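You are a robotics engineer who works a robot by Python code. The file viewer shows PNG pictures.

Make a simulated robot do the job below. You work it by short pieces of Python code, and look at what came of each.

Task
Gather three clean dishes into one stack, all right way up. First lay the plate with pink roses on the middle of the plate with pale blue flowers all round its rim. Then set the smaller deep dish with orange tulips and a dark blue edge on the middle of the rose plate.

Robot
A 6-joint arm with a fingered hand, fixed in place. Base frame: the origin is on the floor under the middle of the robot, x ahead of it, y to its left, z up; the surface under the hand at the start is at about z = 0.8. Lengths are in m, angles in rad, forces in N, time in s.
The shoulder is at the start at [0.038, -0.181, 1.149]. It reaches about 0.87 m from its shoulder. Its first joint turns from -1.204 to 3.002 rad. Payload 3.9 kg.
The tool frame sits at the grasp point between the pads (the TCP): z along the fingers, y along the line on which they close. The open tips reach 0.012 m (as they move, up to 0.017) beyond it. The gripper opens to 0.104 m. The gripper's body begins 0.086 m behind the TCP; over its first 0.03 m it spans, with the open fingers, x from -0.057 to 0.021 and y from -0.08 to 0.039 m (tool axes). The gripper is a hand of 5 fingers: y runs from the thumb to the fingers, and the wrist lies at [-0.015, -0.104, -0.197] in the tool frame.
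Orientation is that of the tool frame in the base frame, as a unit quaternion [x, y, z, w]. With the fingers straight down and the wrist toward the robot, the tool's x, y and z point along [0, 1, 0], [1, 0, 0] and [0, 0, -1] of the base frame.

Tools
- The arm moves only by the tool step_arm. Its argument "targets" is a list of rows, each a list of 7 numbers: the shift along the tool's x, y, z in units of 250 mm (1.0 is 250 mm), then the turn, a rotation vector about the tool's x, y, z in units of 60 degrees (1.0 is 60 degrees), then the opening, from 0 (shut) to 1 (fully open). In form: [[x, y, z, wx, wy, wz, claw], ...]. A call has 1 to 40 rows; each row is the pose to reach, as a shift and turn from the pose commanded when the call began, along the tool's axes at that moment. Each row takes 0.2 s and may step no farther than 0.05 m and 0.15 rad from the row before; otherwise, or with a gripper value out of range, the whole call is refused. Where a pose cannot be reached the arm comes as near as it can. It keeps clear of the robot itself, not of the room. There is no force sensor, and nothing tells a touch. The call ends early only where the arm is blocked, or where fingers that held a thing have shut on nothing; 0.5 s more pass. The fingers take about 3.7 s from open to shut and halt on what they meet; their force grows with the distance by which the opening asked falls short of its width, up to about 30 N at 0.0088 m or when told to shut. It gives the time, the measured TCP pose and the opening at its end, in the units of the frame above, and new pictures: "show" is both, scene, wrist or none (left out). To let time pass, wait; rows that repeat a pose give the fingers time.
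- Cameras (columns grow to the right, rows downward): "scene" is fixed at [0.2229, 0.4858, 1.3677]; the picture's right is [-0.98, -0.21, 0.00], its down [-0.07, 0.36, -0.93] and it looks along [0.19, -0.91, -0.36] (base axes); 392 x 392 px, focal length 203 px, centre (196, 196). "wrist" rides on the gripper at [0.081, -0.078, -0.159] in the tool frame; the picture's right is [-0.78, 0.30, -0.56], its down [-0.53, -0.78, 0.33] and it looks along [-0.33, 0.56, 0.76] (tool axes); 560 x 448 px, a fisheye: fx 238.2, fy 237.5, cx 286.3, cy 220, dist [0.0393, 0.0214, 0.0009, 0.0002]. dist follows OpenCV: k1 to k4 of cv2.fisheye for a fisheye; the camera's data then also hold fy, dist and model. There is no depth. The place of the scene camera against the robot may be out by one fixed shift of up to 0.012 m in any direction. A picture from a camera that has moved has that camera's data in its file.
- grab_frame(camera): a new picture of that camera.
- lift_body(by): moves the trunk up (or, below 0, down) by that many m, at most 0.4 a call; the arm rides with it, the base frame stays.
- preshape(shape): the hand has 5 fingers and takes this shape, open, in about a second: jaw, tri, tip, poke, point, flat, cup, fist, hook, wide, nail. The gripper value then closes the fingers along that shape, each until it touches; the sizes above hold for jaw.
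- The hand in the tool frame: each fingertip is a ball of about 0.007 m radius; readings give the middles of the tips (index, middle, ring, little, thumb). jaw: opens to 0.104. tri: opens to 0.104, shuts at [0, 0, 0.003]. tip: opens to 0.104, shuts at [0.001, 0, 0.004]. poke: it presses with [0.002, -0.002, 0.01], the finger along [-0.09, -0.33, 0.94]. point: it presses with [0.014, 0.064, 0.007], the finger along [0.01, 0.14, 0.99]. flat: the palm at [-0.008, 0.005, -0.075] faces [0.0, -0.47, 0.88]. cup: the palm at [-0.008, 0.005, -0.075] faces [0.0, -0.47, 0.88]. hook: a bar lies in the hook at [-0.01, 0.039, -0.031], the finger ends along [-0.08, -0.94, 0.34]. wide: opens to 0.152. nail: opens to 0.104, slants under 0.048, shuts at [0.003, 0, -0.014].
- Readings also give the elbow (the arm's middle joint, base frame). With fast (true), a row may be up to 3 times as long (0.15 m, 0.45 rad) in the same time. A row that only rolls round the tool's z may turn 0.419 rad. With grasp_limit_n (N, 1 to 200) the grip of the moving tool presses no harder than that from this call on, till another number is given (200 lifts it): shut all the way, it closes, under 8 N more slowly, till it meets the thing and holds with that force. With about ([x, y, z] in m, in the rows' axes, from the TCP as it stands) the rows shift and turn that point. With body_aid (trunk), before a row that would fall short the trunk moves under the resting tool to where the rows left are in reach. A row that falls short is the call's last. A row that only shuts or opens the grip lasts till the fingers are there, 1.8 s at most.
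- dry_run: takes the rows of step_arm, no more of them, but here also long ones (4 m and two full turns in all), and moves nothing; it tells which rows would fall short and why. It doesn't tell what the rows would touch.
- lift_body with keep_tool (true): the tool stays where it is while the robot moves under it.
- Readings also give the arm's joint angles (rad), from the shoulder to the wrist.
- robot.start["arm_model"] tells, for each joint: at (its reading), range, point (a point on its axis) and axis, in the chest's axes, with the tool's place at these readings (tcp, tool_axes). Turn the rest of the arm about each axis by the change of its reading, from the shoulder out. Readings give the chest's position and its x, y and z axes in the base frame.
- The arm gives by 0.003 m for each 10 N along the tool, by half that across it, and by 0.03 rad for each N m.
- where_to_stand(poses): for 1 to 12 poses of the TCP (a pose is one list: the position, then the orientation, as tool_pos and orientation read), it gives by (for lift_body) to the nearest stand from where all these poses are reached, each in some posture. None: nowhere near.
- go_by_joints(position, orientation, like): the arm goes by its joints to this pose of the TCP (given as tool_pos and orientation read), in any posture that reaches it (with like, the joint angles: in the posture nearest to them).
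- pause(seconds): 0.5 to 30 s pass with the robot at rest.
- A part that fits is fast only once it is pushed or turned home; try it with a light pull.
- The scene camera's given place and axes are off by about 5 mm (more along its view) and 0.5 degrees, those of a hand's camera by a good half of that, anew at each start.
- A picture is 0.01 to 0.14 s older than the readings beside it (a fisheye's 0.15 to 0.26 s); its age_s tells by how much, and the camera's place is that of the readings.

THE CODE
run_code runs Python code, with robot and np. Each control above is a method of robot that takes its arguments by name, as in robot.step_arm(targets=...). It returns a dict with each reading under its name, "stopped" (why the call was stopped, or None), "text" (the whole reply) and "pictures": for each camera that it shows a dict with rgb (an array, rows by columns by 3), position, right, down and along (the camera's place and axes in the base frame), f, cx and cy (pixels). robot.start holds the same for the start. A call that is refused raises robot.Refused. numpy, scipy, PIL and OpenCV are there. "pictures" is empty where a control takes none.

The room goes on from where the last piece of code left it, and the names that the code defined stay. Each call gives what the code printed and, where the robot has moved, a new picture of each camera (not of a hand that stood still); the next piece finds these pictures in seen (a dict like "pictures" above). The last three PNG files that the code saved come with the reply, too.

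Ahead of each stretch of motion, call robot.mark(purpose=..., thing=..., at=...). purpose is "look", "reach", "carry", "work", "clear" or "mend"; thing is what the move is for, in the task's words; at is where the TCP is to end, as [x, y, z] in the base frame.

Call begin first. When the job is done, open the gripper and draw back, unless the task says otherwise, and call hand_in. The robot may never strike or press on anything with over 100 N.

Request:
begin()

```text
The code runs in /workdir/runs/start0.
t: 0.0
tool_pos: [0.4437, -0.4187, 1.0997]
orientation: [0.706, 0.708, 0.0, -0.001]
width: 0.1034
shape: jaw
fingertips: [[0.0061, 0.0579, 0.0031], [-0.011, 0.0601, 0.0042], [-0.0275, 0.0592, -0.0005], [-0.0426, 0.0571, -0.0188], [-0.0002, -0.0593, 0.0009]]
joint angles: [0.625, 1.463, 0.0, 2.126, 1.41, -1.52, 0.55]
elbow: [0.0844, -0.5091, 1.1339]
trunk travel left (down, up): [-0.257, 0.2]
chest position: [-0.0003, -0.0052, 1.1516]
chest axes: [[0.9942, 0.0008, -0.1071], [-0.0004, 1.0, 0.004], [0.1071, -0.0039, 0.9942]]
at 0 s; pictures: scene, wrist
```

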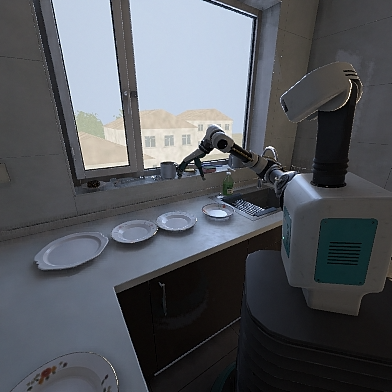

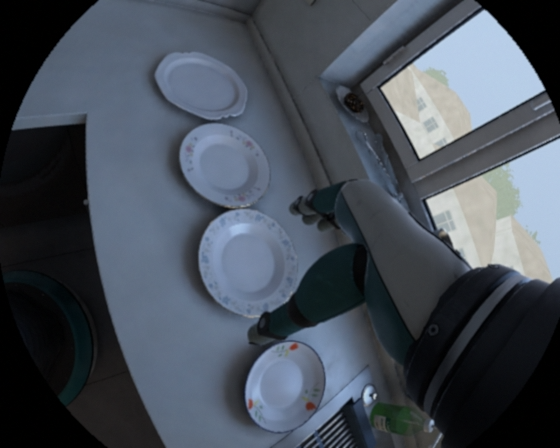

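```python
import cv2, json
from PIL import Image
s=robot.start
print({k:v for k,v in s.items() if k not in('pictures',)})
P=s['pictures']
for k,p in P.items():
    print(k,{a:b for a,b in p.items() if a!='rgb'})
def save(img,name,sc=2,box=None,gain=1.0):
    if box: img=img[box[1]:box[3],box[0]:box[2]]
    img=np.clip(img.astype(float)*gain,0,255).astype(np.uint8)
    img=cv2.resize(img,None,fx=sc,fy=sc,interpolation=cv2.INTER_CUBIC)
    Image.fromarray(img).save(name)
save(P['wrist']['rgb'],'w.png',3,(120,30,400,448),1.5)
save(P['scene']['rgb'],'s.png',5,(20,140,290,290),1.5)
```

```text
{'stopped': None, 'text': 't: 0.0\ntool_pos: [0.4437, -0.4187, 1.0997]\norientation: [0.706, 0.708, 0.0, -0.001]\nwidth: 0.1034\nshape: jaw\nfingertips: [[0.0061, 0.0579, 0.0031], [-0.011, 0.0601, 0.0042], [-0.0275, 0.0592, -0.0005], [-0.0426, 0.0571, -0.0188], [-0.0002, -0.0593, 0.0009]]\njoint angles: [0.625, 1.463, 0.0, 2.126, 1.41, -1.52, 0.55]\nelbow: [0.0844, -0.5091, 1.1339]\ntrunk travel left (down, up): [-0.257, 0.2]\nchest position: [-0.0003, -0.0052, 1.1516]\nchest axes: [[0.9942, 0.0008, -0.1071], [-0.0004, 1.0, 0.004], [0.1071, -0.0039, 0.9942]]', 't': 0.0, 'tool_pos': [0.4437, -0.4187, 1.0997], 'orientation': [0.706, 0.708, 0.0, -0.001], 'width': 0.1034, 'shape': 'jaw', 'fingertips': [[0.0061, 0.0579, 0.0031], [-0.011, 0.0601, 0.0042], [-0.0275, 0.0592, -0.0005], [-0.0426, 0.0571, -0.0188], [-0.0002, -0.0593, 0.0009]], 'joint angles': [0.625, 1.463, 0.0, 2.126, 1.41, -1.52, 0.55], 'elbow': [0.0844, -0.5091, 1.1339], 'trunk travel left (down, up)': [-0.257, 0.2], 'chest position': [-0.0003, -0.0052, 1.1516], 'chest axes': [[0.9942, 0.0008, -0.1071], [-0.0004, 1.0, 0.004], [0.1071, -0.0039, 0.9942]], 'arm_model': {'at': [0.62553, 1.46259, 0.0, 2.12633, 1.41058, -1.52088, 0.54995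], 'range': [[-1.15192, 2.96706], [-0.40143, 2.56563], [0.0, 0.0], [0.03491, 2.51327], [-2.86234, 2.86234], [-2.00713, 2.00713], [-3.00197, 3.00197]], 'point': [[0.0388, -0.107, 0.0014], [0.0388, -0.1767, 0.0017], [0.045, -0.2755, -0.0066], [0.0838, -0.5058, -0.0085], [0.1617, -0.48, 0.0512], [0.3203, -0.424, 0.1854], [0.3579, -0.4243, 0.1453]], 'axis': [[-0.0004, -1.0, 0.0039], [-0.8101, -0.002, -0.5862], [0.0, 0.0, 0.0], [-0.5828, -0.1046, 0.8058], [0.6551, 0.5262, 0.5422], [0.3816, -0.8498, 0.3636], [0.684, -0.005, -0.7295]], 'slides': [False, False, False, False, False, False, False], 'tcp': [0.4453, -0.4103, 0.0004], 'tool_axes': [[-0.0004, 1.0, -0.0072], [0.9942, 0.0012, 0.1072], [0.1072, -0.0071, -0.9942]]}}
scene {'position': array([0.2229, 0.4858, 1.3677]), 'right': array([-0.9786, -0.2059,  0.    ]), 'down': array([-0.0748,  0.3556, -0.9317]), 'along': array([ 0.1918, -0.9117, -0.3633]), 'f': 202.8, 'cx': 196.0, 'cy': 196.0, 'age_s': 0.069}
wrist {'position': array([ 0.366 , -0.3375,  1.2585]), 'right': array([ 0.2983, -0.7765,  0.5551]), 'down': array([-0.7767, -0.5355, -0.3317]), 'along': array([ 0.5549, -0.3322, -0.7628]), 'f': 238.2, 'cx': 286.3, 'cy': 220.0, 'fy': 237.5, 'dist': array([0.0393, 0.0214, 0.0009, 0.0002]), 'model': 'fisheye', 'age_s': 0.183}
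at 0 s; pictures: w.png, s.png
```

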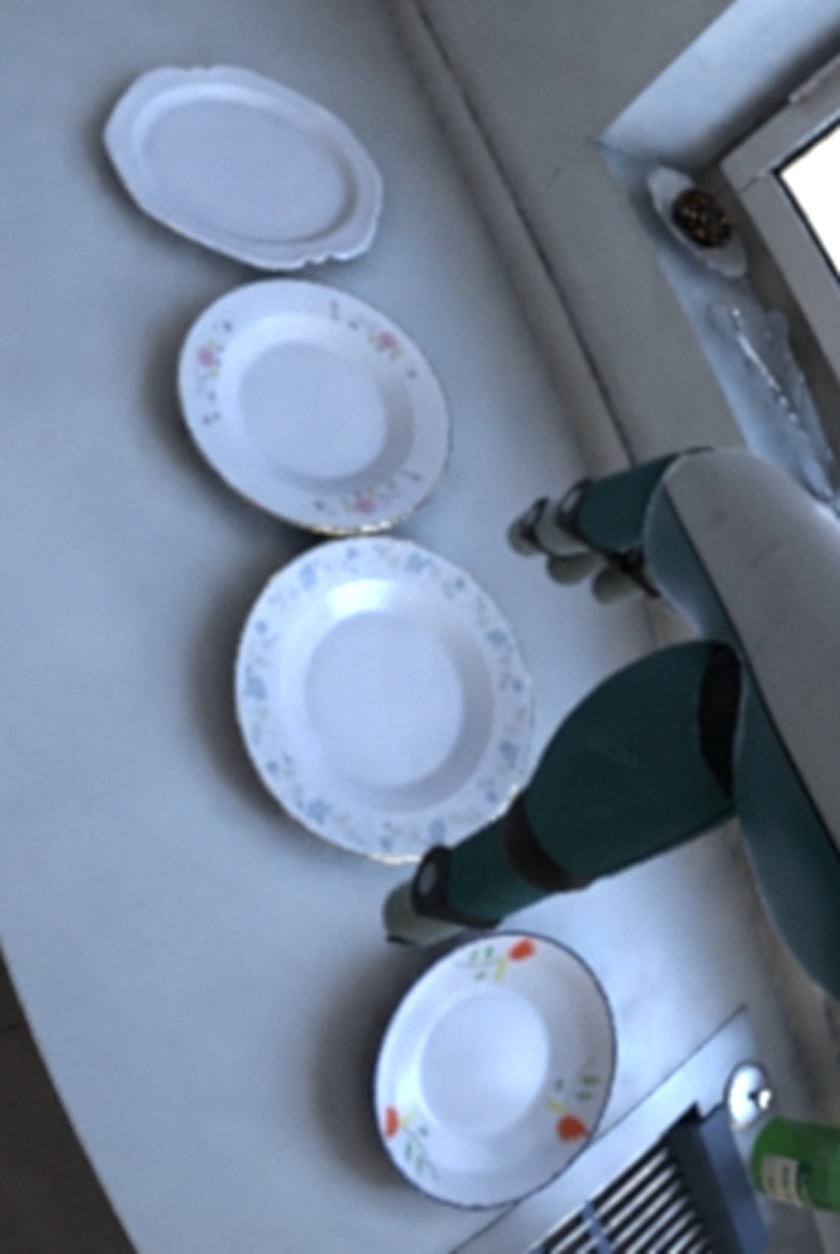

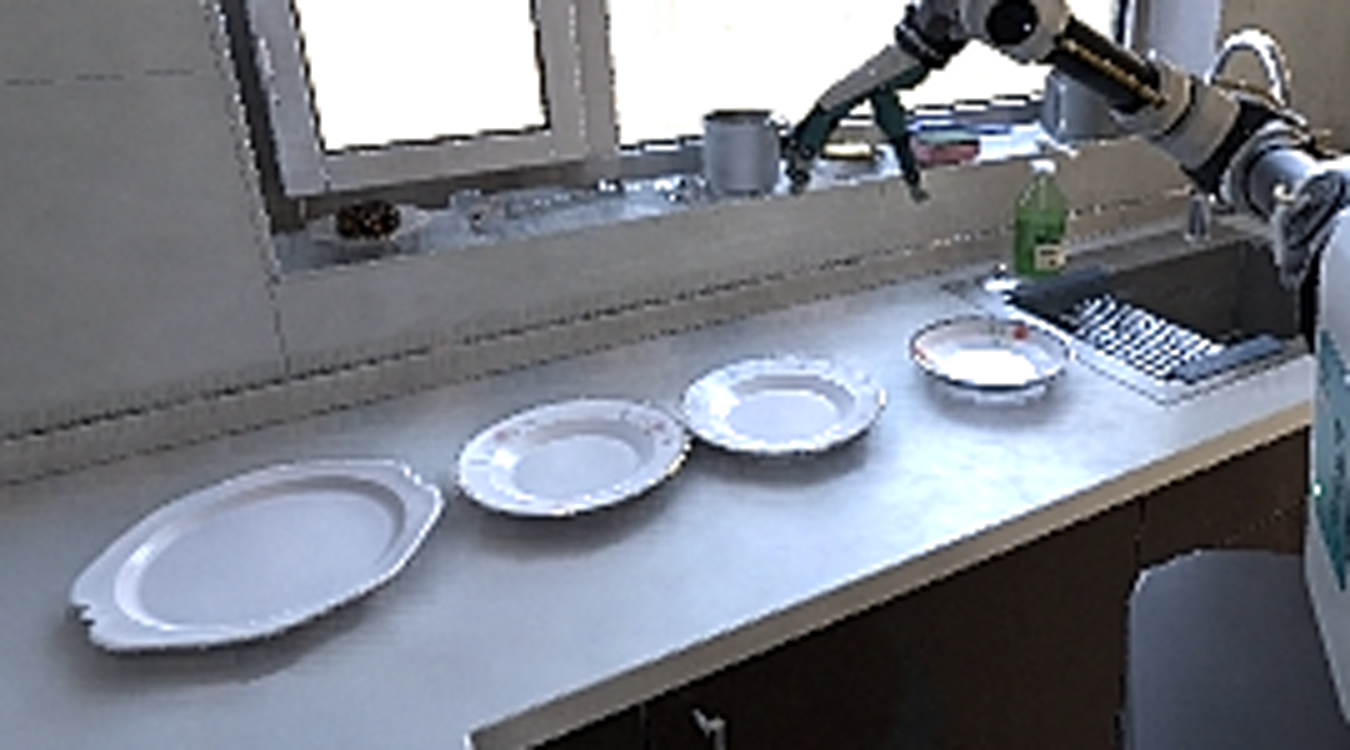

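```python
from scipy.spatial.transform import Rotation as Rot
def proj(p,X):
    X=np.atleast_2d(X)-p['position']
    x=X@p['right'];y=X@p['down'];z=X@p['along']
    if p.get('model')=='fisheye':
        r=np.hypot(x,y)+1e-12;th=np.arctan2(r,z);k=p['dist']
        td=th*(1+k[0]*th**2+k[1]*th**4+k[2]*th**6+k[3]*th**8)
        return np.c_[p['cx']+p['f']*td*x/r,p['cy']+p['fy']*td*y/r]
    return np.c_[p['cx']+p['f']*x/z,p['cy']+p['f']*y/z]
def ray(p,uv):
    uv=np.atleast_2d(np.array(uv,float))
    a=(uv[:,0]-p['cx'])/p['f'];b=(uv[:,1]-p['cy'])/p.get('fy',p['f'])
    if p.get('model')=='fisheye':
        td=np.hypot(a,b)+1e-12;th=td.copy();k=p['dist']
        for i in range(20):
            f=th*(1+k[0]*th**2+k[1]*th**4+k[2]*th**6+k[3]*th**8)-td
            d=1+3*k[0]*th**2+5*k[1]*th**4+7*k[2]*th**6+9*k[3]*th**8
            th-=f/d
        v=np.c_[np.sin(th)*a/td,np.sin(th)*b/td,np.cos(th)]
    else: v=np.c_[a,b,np.ones(len(a))]
    d=v@np.array([p['right'],p['down'],p['along']])
    return d/np.linalg.norm(d,axis=1)[:,None]
def onz(p,uv,z):
    d=ray(p,uv);t=(z-p['position'][2])/d[:,2]
    return p['position']+d*t[:,None]
def top(p,z,xr,yr,res=0.001,gain=1.4):
    xs=np.arange(xr[1],xr[0],-res);ys=np.arange(yr[1],yr[0],-res)
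    X,Y=np.meshgrid(xs,ys,indexing='ij')
    uv=proj(p,np.c_[X.ravel(),Y.ravel(),np.full(X.size,z)]).astype(np.float32)
    im=cv2.remap(p['rgb'],uv[:,0].reshape(X.shape),uv[:,1].reshape(X.shape),cv2.INTER_CUBIC)
    im=np.clip(im*gain,0,255).astype(np.uint8)
    for x in np.arange(np.ceil(xr[0]*10)/10,xr[1],0.1):
        r=int(round((xr[1]-x)/res));cv2.line(im,(0,r),(im.shape[1],r),(255,255,0),1);cv2.putText(im,'x%.1f'%x,(2,r-2),0,0.4,(255,0,0))
    for y in np.arange(np.ceil(yr[0]*10)/10,yr[1],0.1):
        c=int(round((yr[1]-y)/res));cv2.line(im,(c,0),(c,im.shape[0]),(255,255,0),1);cv2.putText(im,'y%.1f'%y,(c+2,12),0,0.4,(255,0,0))
    return im
Image.fromarray(top(P['wrist'],0.8,(-0.2,1.2),(-1.0,0.4),0.0014)).save('tw.png')
Image.fromarray(top(P['scene'],0.8,(-0.2,1.2),(-1.0,0.4),0.0014)).save('ts.png')
save(P['scene']['rgb'],'s.png',3,None,1.5)
```

```text
at 0 s; pictures: tw.png, ts.png, s.png
```

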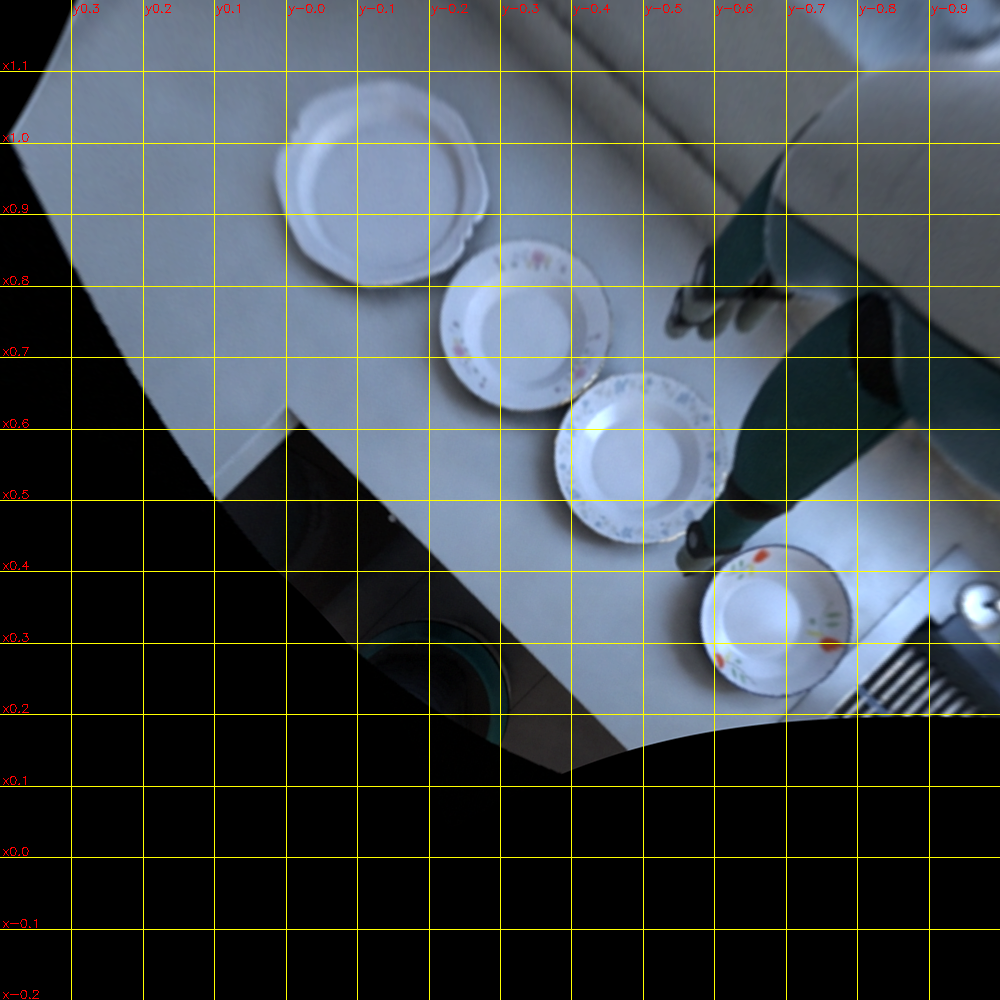

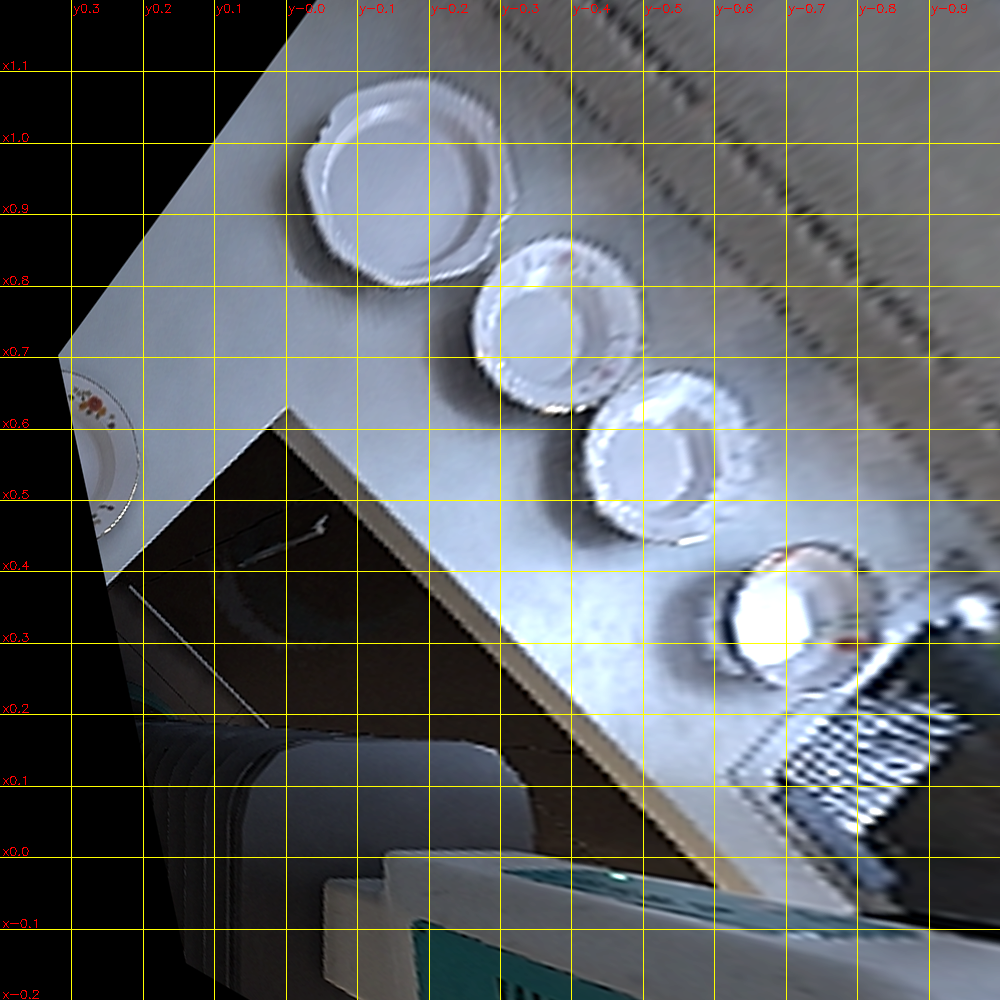

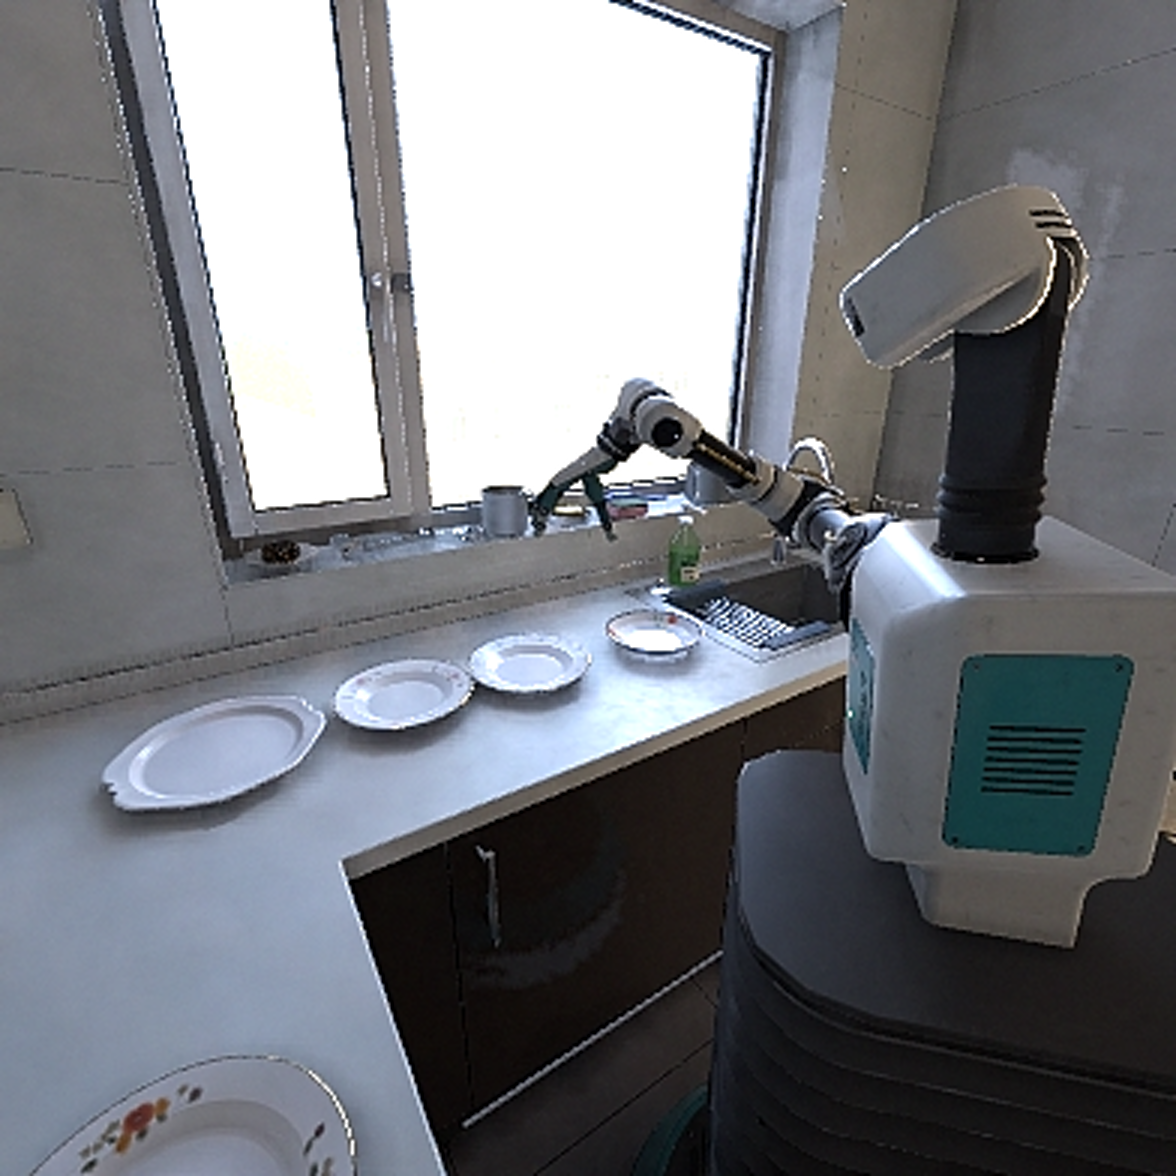

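```python
def pair(z,xr,yr,res):
    a=top(P['wrist'],z,xr,yr,res,1.4);b=top(P['scene'],z,xr,yr,res,1.1)
    return np.hstack([a,b])
Image.fromarray(pair(0.83,(0.40,0.87),(-0.64,-0.19),0.0006)).save('a.png')
Image.fromarray(pair(0.835,(0.18,0.48),(-0.82,-0.52),0.0005)).save('b.png')
```

```text
at 0 s; pictures: a.png, b.png
```

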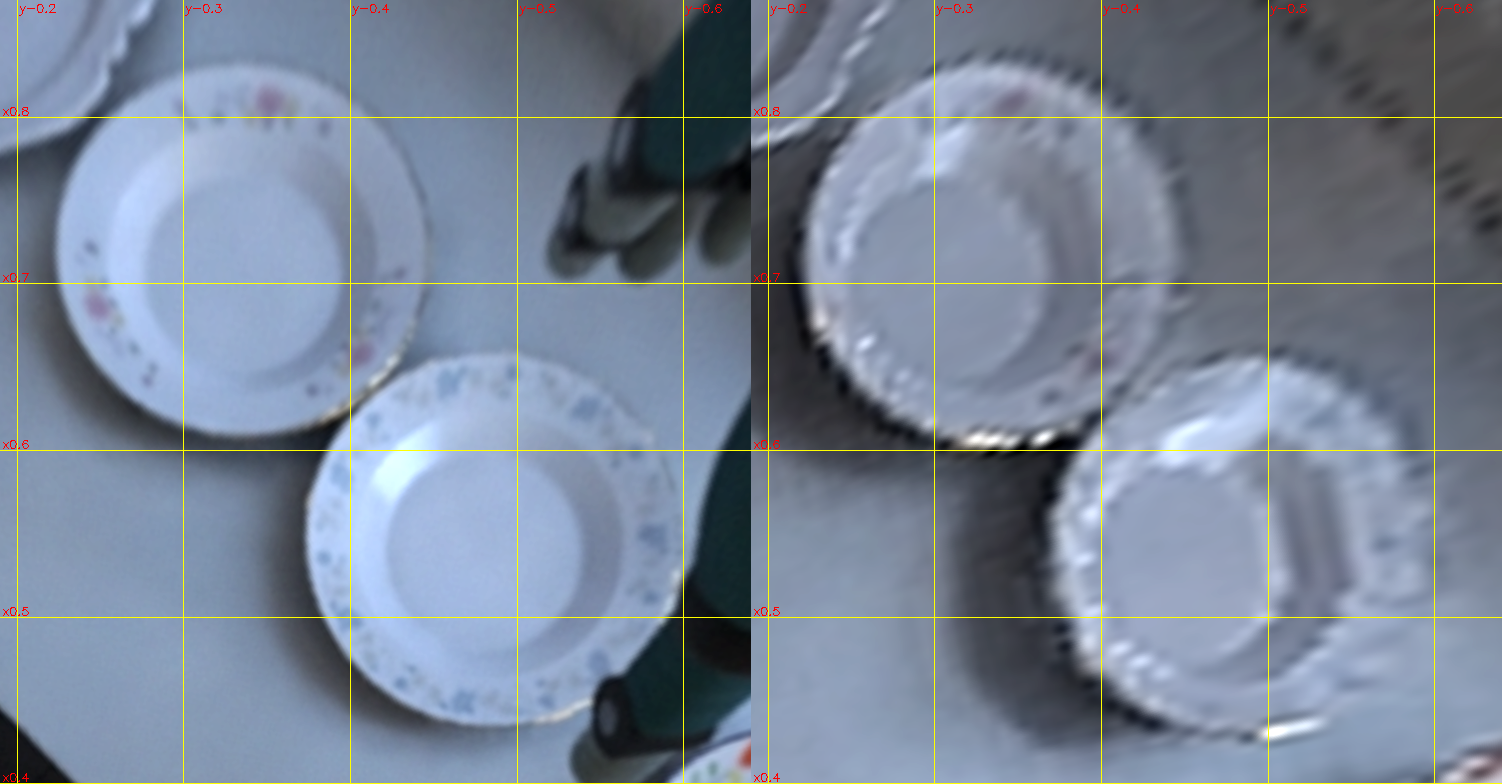

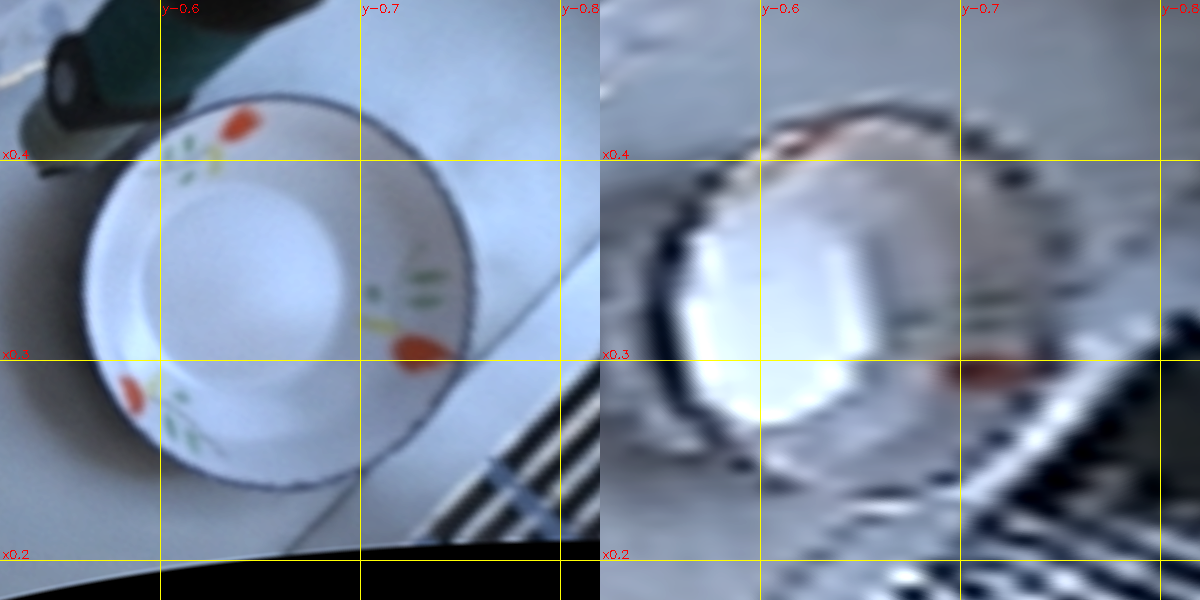

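```python
def TR(r): return np.array(r['tool_pos']),Rot.from_quat(r['orientation']).as_matrix()
def side(p,r,x0,res=0.0004,gain=1.8,yr=(-0.14,0.12),zr=(-0.22,0.06)):
    t,R=TR(r)
    ys=np.arange(yr[0],yr[1],res);zs=np.arange(zr[0],zr[1],res)
    Z,Y=np.meshgrid(zs,ys,indexing='ij')
    W=np.c_[np.full(Y.size,x0),Y.ravel(),Z.ravel()]@R.T+t
    uv=proj(p,W).astype(np.float32)
    im=cv2.remap(p['rgb'],uv[:,0].reshape(Y.shape),uv[:,1].reshape(Y.shape),cv2.INTER_CUBIC)
    im=np.clip(im*gain,0,255).astype(np.uint8)
    for z in np.arange(np.ceil(zr[0]*50)/50,zr[1],0.02):
        q=int(round((z-zr[0])/res));cv2.line(im,(0,q),(im.shape[1],q),(255,255,0),1);cv2.putText(im,'z%.2f'%z,(2,q-2),0,0.4,(255,0,0))
    for y in np.arange(np.ceil(yr[0]*50)/50,yr[1],0.02):
        c=int(round((y-yr[0])/res));cv2.line(im,(c,0),(c,im.shape[0]),(255,255,0),1);cv2.putText(im,'%.2f'%y,(c+2,12),0,0.4,(255,0,0))
    for f in r['fingertips']:
        cv2.circle(im,(int((f[1]-yr[0])/res),int((f[2]-zr[0])/res)),int(0.007/res),(255,0,255),1)
    return im
Image.fromarray(np.hstack([side(P['wrist'],s,0.005),side(P['scene'],s,0.0,gain=1.3)])).save('a.png')
save(P['wrist']['rgb'],'w.png',5,(230,160,430,370),2.0)
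```

```text
at 0 s; pictures: a.png, w.png
```

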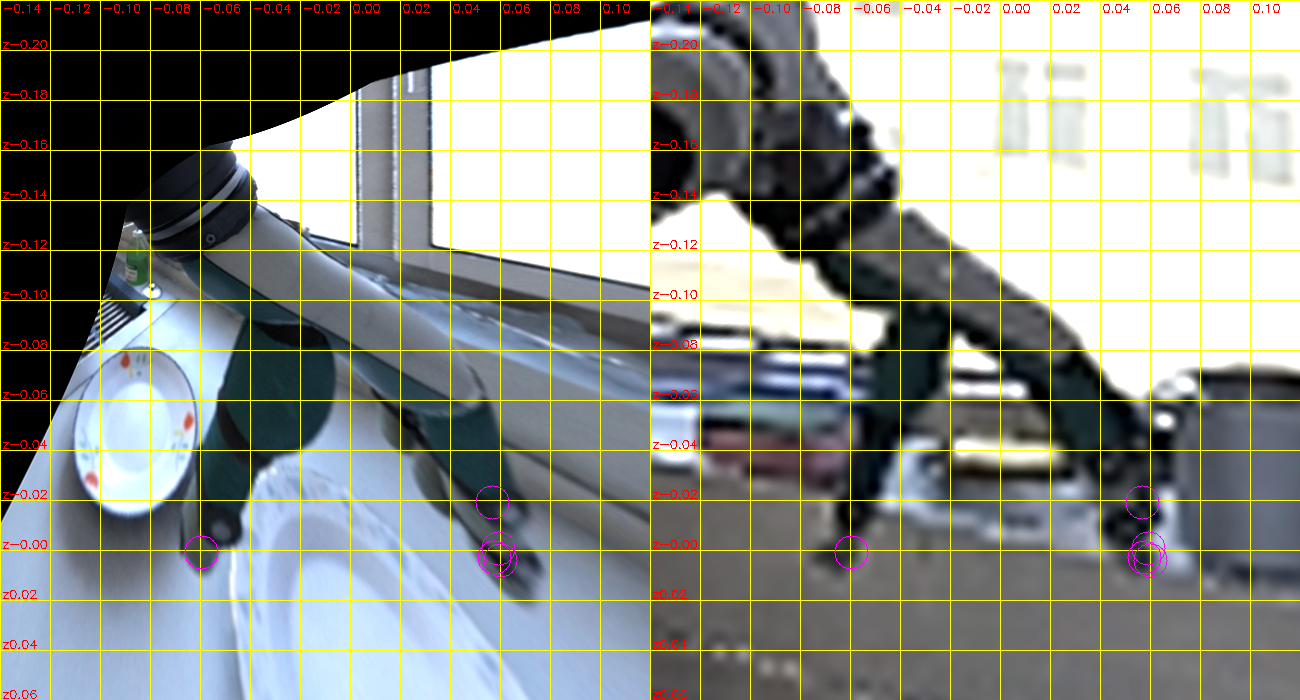

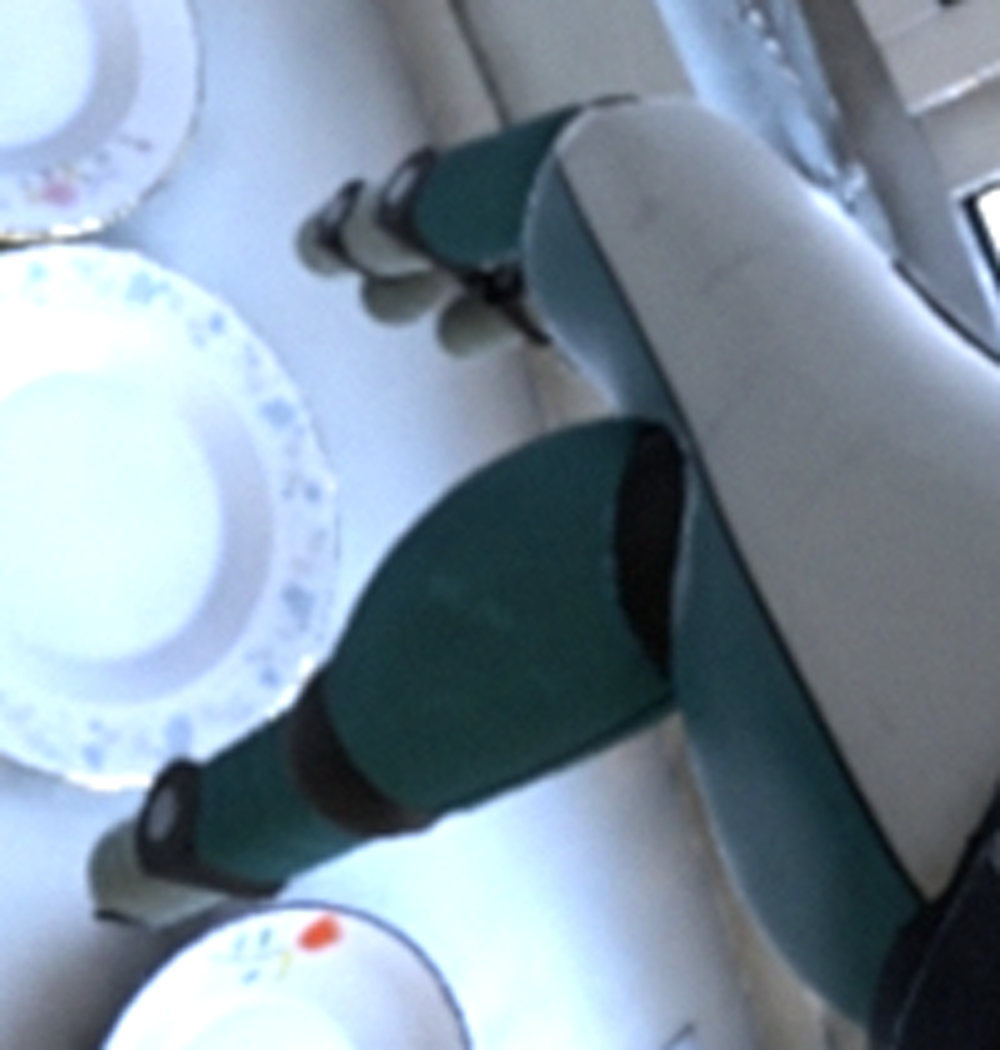

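```python
from scipy.optimize import least_squares
from scipy.spatial.transform import Slerp
AM=s['arm_model'];q0=np.array(AM['at']);RNG=np.array(AM['range'])
def fk(q,r=s,pts=False):
    C=np.array(r['chest axes']).T;c=np.array(r['chest position'])
    R=np.eye(3);t=np.zeros(3);out=[]
    for i in range(7):
        a=np.array(AM['axis'][i]);p=np.array(AM['point'][i])
        out.append(C@(R@p+t)+c)
        if np.linalg.norm(a)<.5: continue
        Ri=Rot.from_rotvec(a/np.linalg.norm(a)*(q[i]-q0[i])).as_matrix()
        t=t+R@(p-Ri@p);R=R@Ri
    pos=C@(R@np.array(AM['tcp'])+t)+c;Rt=C@R@np.array(AM['tool_axes']).T
    return (pos,Rt,out) if pts else (pos,Rt)
idx=[0,1,3,4,5,6]
def ik(p,R,qi,r=s):
    def f(x):
        q=np.zeros(7);q[idx]=x;a,b=fk(q,r)
        return np.r_[a-p,0.2*Rot.from_matrix(b@R.T).as_rotvec()]
    o=least_squares(f,np.clip(np.array(qi)[idx],RNG[idx,0]+1e-3,RNG[idx,1]-1e-3),bounds=(RNG[idx,0],RNG[idx,1]))
    q=np.zeros(7);q[idx]=o.x
    return q,np.linalg.norm(o.fun)
def RA(az,pitch,roll=0):
    az,pitch=np.radians([az,pitch])
    d=np.array([np.cos(az),np.sin(az),0]);u=np.array([0,0,1.])
    z=d*np.cos(pitch)-u*np.sin(pitch);y=-d*np.sin(pitch)-u*np.cos(pitch)
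    return np.c_[np.cross(y,z),y,z]@Rot.from_euler('z',roll,degrees=True).as_matrix()
def dirv(az): return np.array([np.cos(np.radians(az)),np.sin(np.radians(az)),0])
np.set_printoptions(precision=4,suppress=True,linewidth=150)
cR=np.array([0.720,-0.335,0.83]);cB=np.array([0.546,-0.487,0.83]);cT=np.array([0.334,-0.660,0.835])
for nm,c in(('rose',cR),('blue',cB),('tul',cT)):
    for az in (30,0,-20,-45,-70,-100,135,100):
        for pit in (35,-10):
            p=c-dirv(az)*0.09+[0,0,0 if pit>0 else 0.07]
            sol=[]
            for q7 in(-2.4,0,2.4):
              for q5,q6 in((1.4,-1.2),(-1.7,1.2)):
                q,e=ik(p,RA(az,pit),[0.6,1,0,1.5,q5,q6,q7])
                if e<1e-3 and not any(np.abs(q-x).max()<.05 for x in sol): sol.append(q)
            print(nm,az,pit,[list(np.round(x[idx],2)) for x in sol].__repr__().replace('np.float64',''))
```

```text
rose 30 35 [[(0.87), (0.59), (0.97), (-2.48), (1.6), (-0.82)], [(0.84), (0.39), (1.24), (0.51), (-1.74), (2.54)]]
rose 30 -10 [[(0.48), (0.74), (1.13), (-1.53), (0.93), (-1.13)], [(0.43), (0.73), (1.58), (1.31), (-0.94), (2.52)]]
rose 0 35 [[(0.74), (0.48), (1.33), (-2.69), (1.67), (-0.11)]]
rose 0 -10 [[(0.33), (0.67), (1.7), (-2.56), (0.79), (0.11)]]
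rose -20 35 [[(0.77), (0.03), (1.39), (-0.08), (-1.76), (-2.83)]]
rose -20 -10 [[(0.41), (-0.07), (1.72), (-0.44), (-0.98), (-2.78)]]
rose -45 35 [[(0.93), (-0.11), (1.07), (-0.31), (-1.68), (-2.35)]]
rose -45 -10 [[(0.63), (-0.25), (1.26), (-1.09), (-1.09), (-2.15)]]
rose -70 35 []
rose -70 -10 [[(1.19), (-0.25), (0.2), (-1.25), (-1.37), (-1.37)]]
rose -100 35 []
rose -100 -10 []
rose 135 35 []
rose 135 -10 []
rose 100 35 []
rose 100 -10 []
blue 30 35 [[(0.19), (1.22), (1.19), (-1.67), (1.33), (-0.92)], [(0.07), (1.28), (1.63), (1.42), (-1.27), (2.66)]]
blue 30 -10 []
blue 0 35 [[(-0.08), (1.41), (1.58), (-1.74), (1.07), (0.02)]]
blue 0 -10 []
blue -20 35 [[(0.12), (0.9), (2.06), (0.75), (-1.64), (-2.44)], [(0.16), (1.15), (1.73), (-2.13), (1.41), (0.5)]]
blue -20 -10 [[(-0.56), (1.25), (2.13), (-0.34), (-0.84), (-1.44)]]
blue -45 35 [[(0.41), (0.39), (1.9), (0.18), (-1.97), (-2.34)], [(0.42), (0.79), (1.74), (-2.56), (1.8), (0.84)]]
blue -45 -10 [[(0.12), (0.16), (2.01), (-0.62), (-1.24), (-2.34)]]
blue -70 35 [[(0.64), (0.17), (1.58), (-0.15), (-1.98), (-2.07)]]
blue -70 -10 [[(0.45), (-0.05), (1.56), (-1.05), (-1.43), (-2.03)], [(0.43), (0.19), (1.91), (2.33), (1.66), (0.88)]]
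blue -100 35 [[(0.96), (0.12), (1.0), (-0.25), (-1.87), (-1.56)]]
blue -100 -10 [[(0.97), (-0.03), (0.67), (-1.11), (-1.73), (-1.44)], [(0.92), (0.07), (1.12), (2.03), (1.85), (1.3)]]
blue 135 35 []
blue 135 -10 []
blue 100 35 []
blue 100 -10 []
tul 30 35 []
tul 30 -10 [[(-0.19), (1.41), (0.31), (2.86), (-1.7), (1.24)]]
tul 0 35 []
tul 0 -10 []
tul -20 35 []
tul -20 -10 []
tul -45 35 []
tul -45 -10 []
tul -70 35 []
tul -70 -10 []
tul -100 35 [[(0.13), (1.03), (1.86), (0.76), (-1.86), (-1.21)], [(0.18), (1.24), (1.54), (-2.22), (1.68), (1.69)]]
tul -100 -10 [[(0.27), (0.5), (1.68), (-0.64), (-1.89), (-1.71)], [(-0.91), (2.33), (2.0), (1.08), (-1.45), (-0.18)]]
tul 135 35 []
tul 135 -10 []
tul 100 35 []
tul 100 -10 []
at 0 s; pictures: none, as the robot has not moved
```

```python
def sols(p,R,r=s):
    sol=[]
    for q7 in(-2.4,0,2.4):
        for q5,q6 in((0.5,-1.2),(-2.2,1.2),(2.2,1.2)):
            q,e=ik(p,R,[0.4,0.8,0,1.5,q5,q6,q7],r)
            if e<1e-3 and not any(np.abs(q-x).max()<.05 for x in sol): sol.append(q)
    return sol
fmt=lambda q:' '.join('%5.2f'%v for v in np.array(q)[idx])
for nm,c,azs in(('rose',cR,(75,60,45,30,15,-15,-30)),('blue',cB,(100,80,60,45,15,-10,-30,-60,-85)),('tul',cT,(90,60,45,-80,-90,-110,-120,-135,-150))):
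    for az in azs:
        for pit in (35,10,-10):
            p=c-dirv(az)*0.09+[0,0,0 if pit>20 else 0.06]
            print(nm,az,pit,' | '.join(fmt(x) for x in sorted(sols(p,RA(az,pit)),key=lambda q:q[5])))
```

```text
rose 75 35 
rose 75 10 
rose 75 -10 
rose 60 35 
rose 60 10 
rose 60 -10 
rose 45 35  1.03  0.41  0.89  0.53 -1.68  2.14 |  1.07  0.59  0.60 -2.52  1.55 -1.25
rose 45 10  0.85  0.62  1.16  1.11 -1.53  2.22 |  0.91  0.70  0.71 -1.95  1.43 -1.32
rose 45 -10  0.74  0.69  1.08  1.53 -1.28  2.01 |  0.82  0.67  0.57 -1.53  1.30 -1.60
rose 30 35  0.84  0.39  1.24  0.51 -1.74  2.54 |  0.87  0.59  0.97 -2.48  1.60 -0.82
rose 30 10  0.61  0.63  1.55  0.98 -1.39  2.66 |  0.65  0.74  1.15 -1.96  1.26 -0.84
rose 30 -10  0.43  0.72  1.56  1.31 -0.94  2.50 |  0.48  0.72  1.11 -1.52  0.93 -1.16
rose 15 35  0.75  0.32  1.41  0.38 -1.77  2.86 |  0.77  0.56  1.20 -2.54  1.62 -0.44
rose 15 10  0.53  0.73  1.44 -2.19  1.19 -0.36
rose 15 -10  0.30  0.56  1.79  0.76 -0.86  2.97 |  0.33  0.73  1.43 -1.90  0.68 -0.59
rose -15 35  0.76  0.07  1.43 -0.02 -1.77 -2.92
rose -15 10  0.56  0.03  1.75 -0.15 -1.47 -2.92
rose -15 -10  0.37  0.00  1.76 -0.28 -0.96 -2.85
rose -30 35  0.82 -0.04  1.29 -0.19 -1.73 -2.65
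rose -30 10  0.64 -0.14  1.56 -0.49 -1.43 -2.69
rose -30 -10  0.47 -0.17  1.55 -0.75 -0.96 -2.52 |  0.45  0.14  1.78  2.76  1.16  0.51
blue 100 35 
blue 100 10 
blue 100 -10 
blue 80 35 
blue 80 10 
blue 80 -10 
blue 60 35  0.84  0.85  0.89  0.93 -1.77  1.65 |  0.94  0.96  0.45 -2.26  1.64 -1.86
blue 60 10 
blue 60 -10 
blue 45 35  0.43  1.04  1.34  1.25 -1.59  2.18 |  0.52  1.08  0.89 -1.89  1.54 -1.37
blue 45 10  0.23  1.30  1.26  1.96 -1.28  1.96 | -0.86  1.82  1.05  0.12  1.02 -2.04 |  0.36  1.16  0.80 -1.29  1.44 -1.56
blue 45 -10  0.29  1.20  1.00  2.25 -1.33  1.66 |  0.40  1.04  0.58 -1.03  1.50 -1.82
blue 15 35 -0.07  1.39  1.42 -1.58  1.09 -0.46
blue 15 10 
blue 15 -10 
blue -10 35 -0.05  1.18  2.05  0.97 -1.35 -2.51 | -0.43  1.70  2.06  1.12 -0.83 -2.22 |  0.04  1.29  1.67 -1.94  1.23  0.29
blue -10 10 
blue -10 -10 
blue -30 35  0.25  0.66  2.02  0.51 -1.84 -2.40 | -0.67  2.12  2.10  1.00 -0.64 -1.42 |  0.27  1.00  1.76 -2.30  1.58  0.66
blue -30 10  0.02  0.69  2.23  0.17 -1.52 -2.29 | -0.61  1.78  2.26  0.28 -1.01 -1.18 |  0.03  1.29  2.07 -2.51  1.25  1.09
blue -30 -10 -0.94  1.96  2.15 -0.25 -1.23 -0.64 | -0.14  0.53  2.14 -0.30 -1.07 -2.21
blue -60 35  0.55  0.23  1.72 -0.05 -1.99 -2.20 |  0.55  0.61  1.66 -2.80  1.93  0.98
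blue -60 10  0.46  0.06  1.83 -0.58 -1.72 -2.33
blue -60 -10  0.30 -0.00  1.75 -0.93 -1.32 -2.16 |  0.29  0.34  2.04  2.56  1.60  0.88
blue -85 35  0.78  0.13  1.32 -0.23 -1.94 -1.82
blue -85 10  0.75 -0.01  1.31 -0.78 -1.79 -1.90 |  0.73  0.23  1.59  2.54  1.98  1.05
blue -85 -10  0.67 -0.05  1.18 -1.14 -1.59 -1.75 |  0.63  0.08  1.58  2.11  1.74  1.06
tul 90 35 
tul 90 10 
tul 90 -10 
tul 60 35 
tul 60 10 
tul 60 -10 
tul 45 35 -0.36  1.58  0.77  2.25 -1.29  1.40 | -1.15  1.64  0.51 -0.07  1.29 -2.22 |  0.23  1.35  0.25 -1.47  1.54 -2.11
tul 45 10 
tul 45 -10 
tul -80 35 
tul -80 10 
tul -80 -10 -0.20  0.77  2.06 -0.37 -1.74 -1.55
tul -90 35 -0.24  1.63  1.62 -1.86  1.25  1.74
tul -90 10  0.05  0.87  2.05  0.13 -2.00 -1.47 | -0.49  1.73  2.17  0.78 -1.55 -0.69 |  0.06  1.34  1.89 -2.53  1.80  1.79
tul -90 -10  0.06  0.58  1.87 -0.53 -1.81 -1.68
tul -110 35  0.34  0.85  1.68  0.56 -2.00 -1.25 | -0.68  2.12  1.79  1.58 -0.91 -0.70 |  0.37  1.09  1.42 -2.40  1.82  1.71
tul -110 10 
tul -110 -10  0.43  0.45  1.43 -0.71 -1.91 -1.62
tul -120 35 -0.81  2.28  1.61  1.88 -0.83 -0.72 |  0.53  0.99  1.27 -2.56  1.89  1.75
tul -120 10 
tul -120 -10  0.61  0.42  1.15 -0.74 -1.94 -1.52
tul -135 35  0.74  0.66  1.15  0.24 -2.00 -1.16 |  0.76  0.89  1.00 -2.76  1.91  1.82
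tul -135 10 
tul -135 -10  0.96  0.41  0.56 -0.75 -1.90 -1.26
tul -150 35  1.04  0.62  0.66  0.08 -1.84 -1.06
tul -150 10 
tul -150 -10
at 0 s; pictures: none, as the robot has not moved
```

```python
def overlay(p,r,name,box,sc=5,gain=2.0,extra=None,tips=True):
    t,R=TR(r)
    im=p['rgb'][box[1]:box[3],box[0]:box[2]]
    im=cv2.resize(np.clip(im*gain,0,255).astype(np.uint8),None,fx=sc,fy=sc,interpolation=cv2.INTER_CUBIC)
    px=lambda uv:((uv-np.array(box[:2])+0.5)*sc-0.5)
    if tips:
      for f in r['fingertips']:
        W=t+R@np.array(f);uv=px(proj(p,W)[0]);rad=0.007/np.linalg.norm(W-p['position'])*p['f']*sc
        cv2.circle(im,(int(round(uv[0])),int(round(uv[1]))),int(rad),(255,0,255),1)
    for E in (extra or []):
        for uv in px(proj(p,E)):
            if np.all(np.abs(uv)<1e4): cv2.circle(im,(int(round(uv[0])),int(round(uv[1]))),1,(255,0,0),-1)
    if name: Image.fromarray(im).save(name)
    return im
overlay(P['wrist'],s,'w.png',(230,160,400,370))
overlay(P['scene'],s,'s.png',(160,120,250,200),10,1.3)
AZ=-35
pre=cR-dirv(AZ)*0.15+[0,0,0.045]
qp,e=ik(pre,RA(AZ,35),[0.8,0,0,1.3,-0.2,-1.7,-2.6]);print(pre,fmt(qp),e)
for u in np.linspace(0,1,11):
    p,R,o=fk(q0+(qp-q0)*u,pts=True);print('%.1f'%u,p,R[:,2],'elb',o[3],'wr',o[5])
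print(robot.where_to_stand(poses=[list(pre)+list(Rot.from_matrix(RA(AZ,35)).as_quat())])['text'])
```

```text
[ 0.5971 -0.249   0.875 ]  0.78 -0.17  1.52 -0.36 -1.93 -2.61 5.519493936351115e-10
0.0 [ 0.4426 -0.4151  1.1027] [ 0.0001 -0.0031 -0.9999] elb [ 0.0823 -0.5109  1.1322] wr [ 0.3382 -0.4297  1.2999]
0.1 [ 0.4692 -0.4411  1.0837] [ 0.0658 -0.1622 -0.9845] elb [ 0.1096 -0.5007  1.0872] wr [ 0.356  -0.4422  1.2766]
0.2 [ 0.4937 -0.4615  1.0596] [ 0.1228 -0.3129 -0.9418] elb [ 0.1369 -0.482   1.0451] wr [ 0.3757 -0.448   1.2491]
0.3 [ 0.5157 -0.474   1.0315] [ 0.1691 -0.4484 -0.8777] elb [ 0.1636 -0.4553  1.007 ] wr [ 0.3969 -0.4457  1.2189]
0.4 [ 0.5352 -0.4764  1.001 ] [ 0.2103 -0.5621 -0.7999] elb [ 0.1888 -0.4214  0.9738] wr [ 0.4192 -0.4345  1.1876]
0.5 [ 0.5522 -0.4673  0.97  ] [ 0.2568 -0.6477 -0.7173] elb [ 0.2116 -0.381   0.9464] wr [ 0.4418 -0.4137  1.157 ]
0.6 [ 0.5669 -0.4461  0.9407] [ 0.3182 -0.6992 -0.6402] elb [ 0.2312 -0.3354  0.9254] wr [ 0.4638 -0.3833  1.129 ]
0.7 [ 0.5795 -0.4126  0.9151] [ 0.3989 -0.7109 -0.5792] elb [ 0.247  -0.2857  0.9113] wr [ 0.4841 -0.3436  1.1053]
0.8 [ 0.5894 -0.3676  0.8948] [ 0.4948 -0.6774 -0.5444] elb [ 0.2582 -0.2332  0.9044] wr [ 0.5015 -0.2955  1.0874]
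0.9 [ 0.5958 -0.3124  0.8811] [ 0.5922 -0.5961 -0.5422] elb [ 0.2643 -0.1793  0.9046] wr [ 0.5147 -0.2399  1.0765]
1.0 [ 0.5971 -0.249   0.875 ] [ 0.671  -0.4699 -0.5736] elb [ 0.265  -0.1256  0.9119] wr [ 0.5225 -0.1783  1.0737]
by: 0.0
at 0 s; pictures: scene, wrist, w.png, s.png
```

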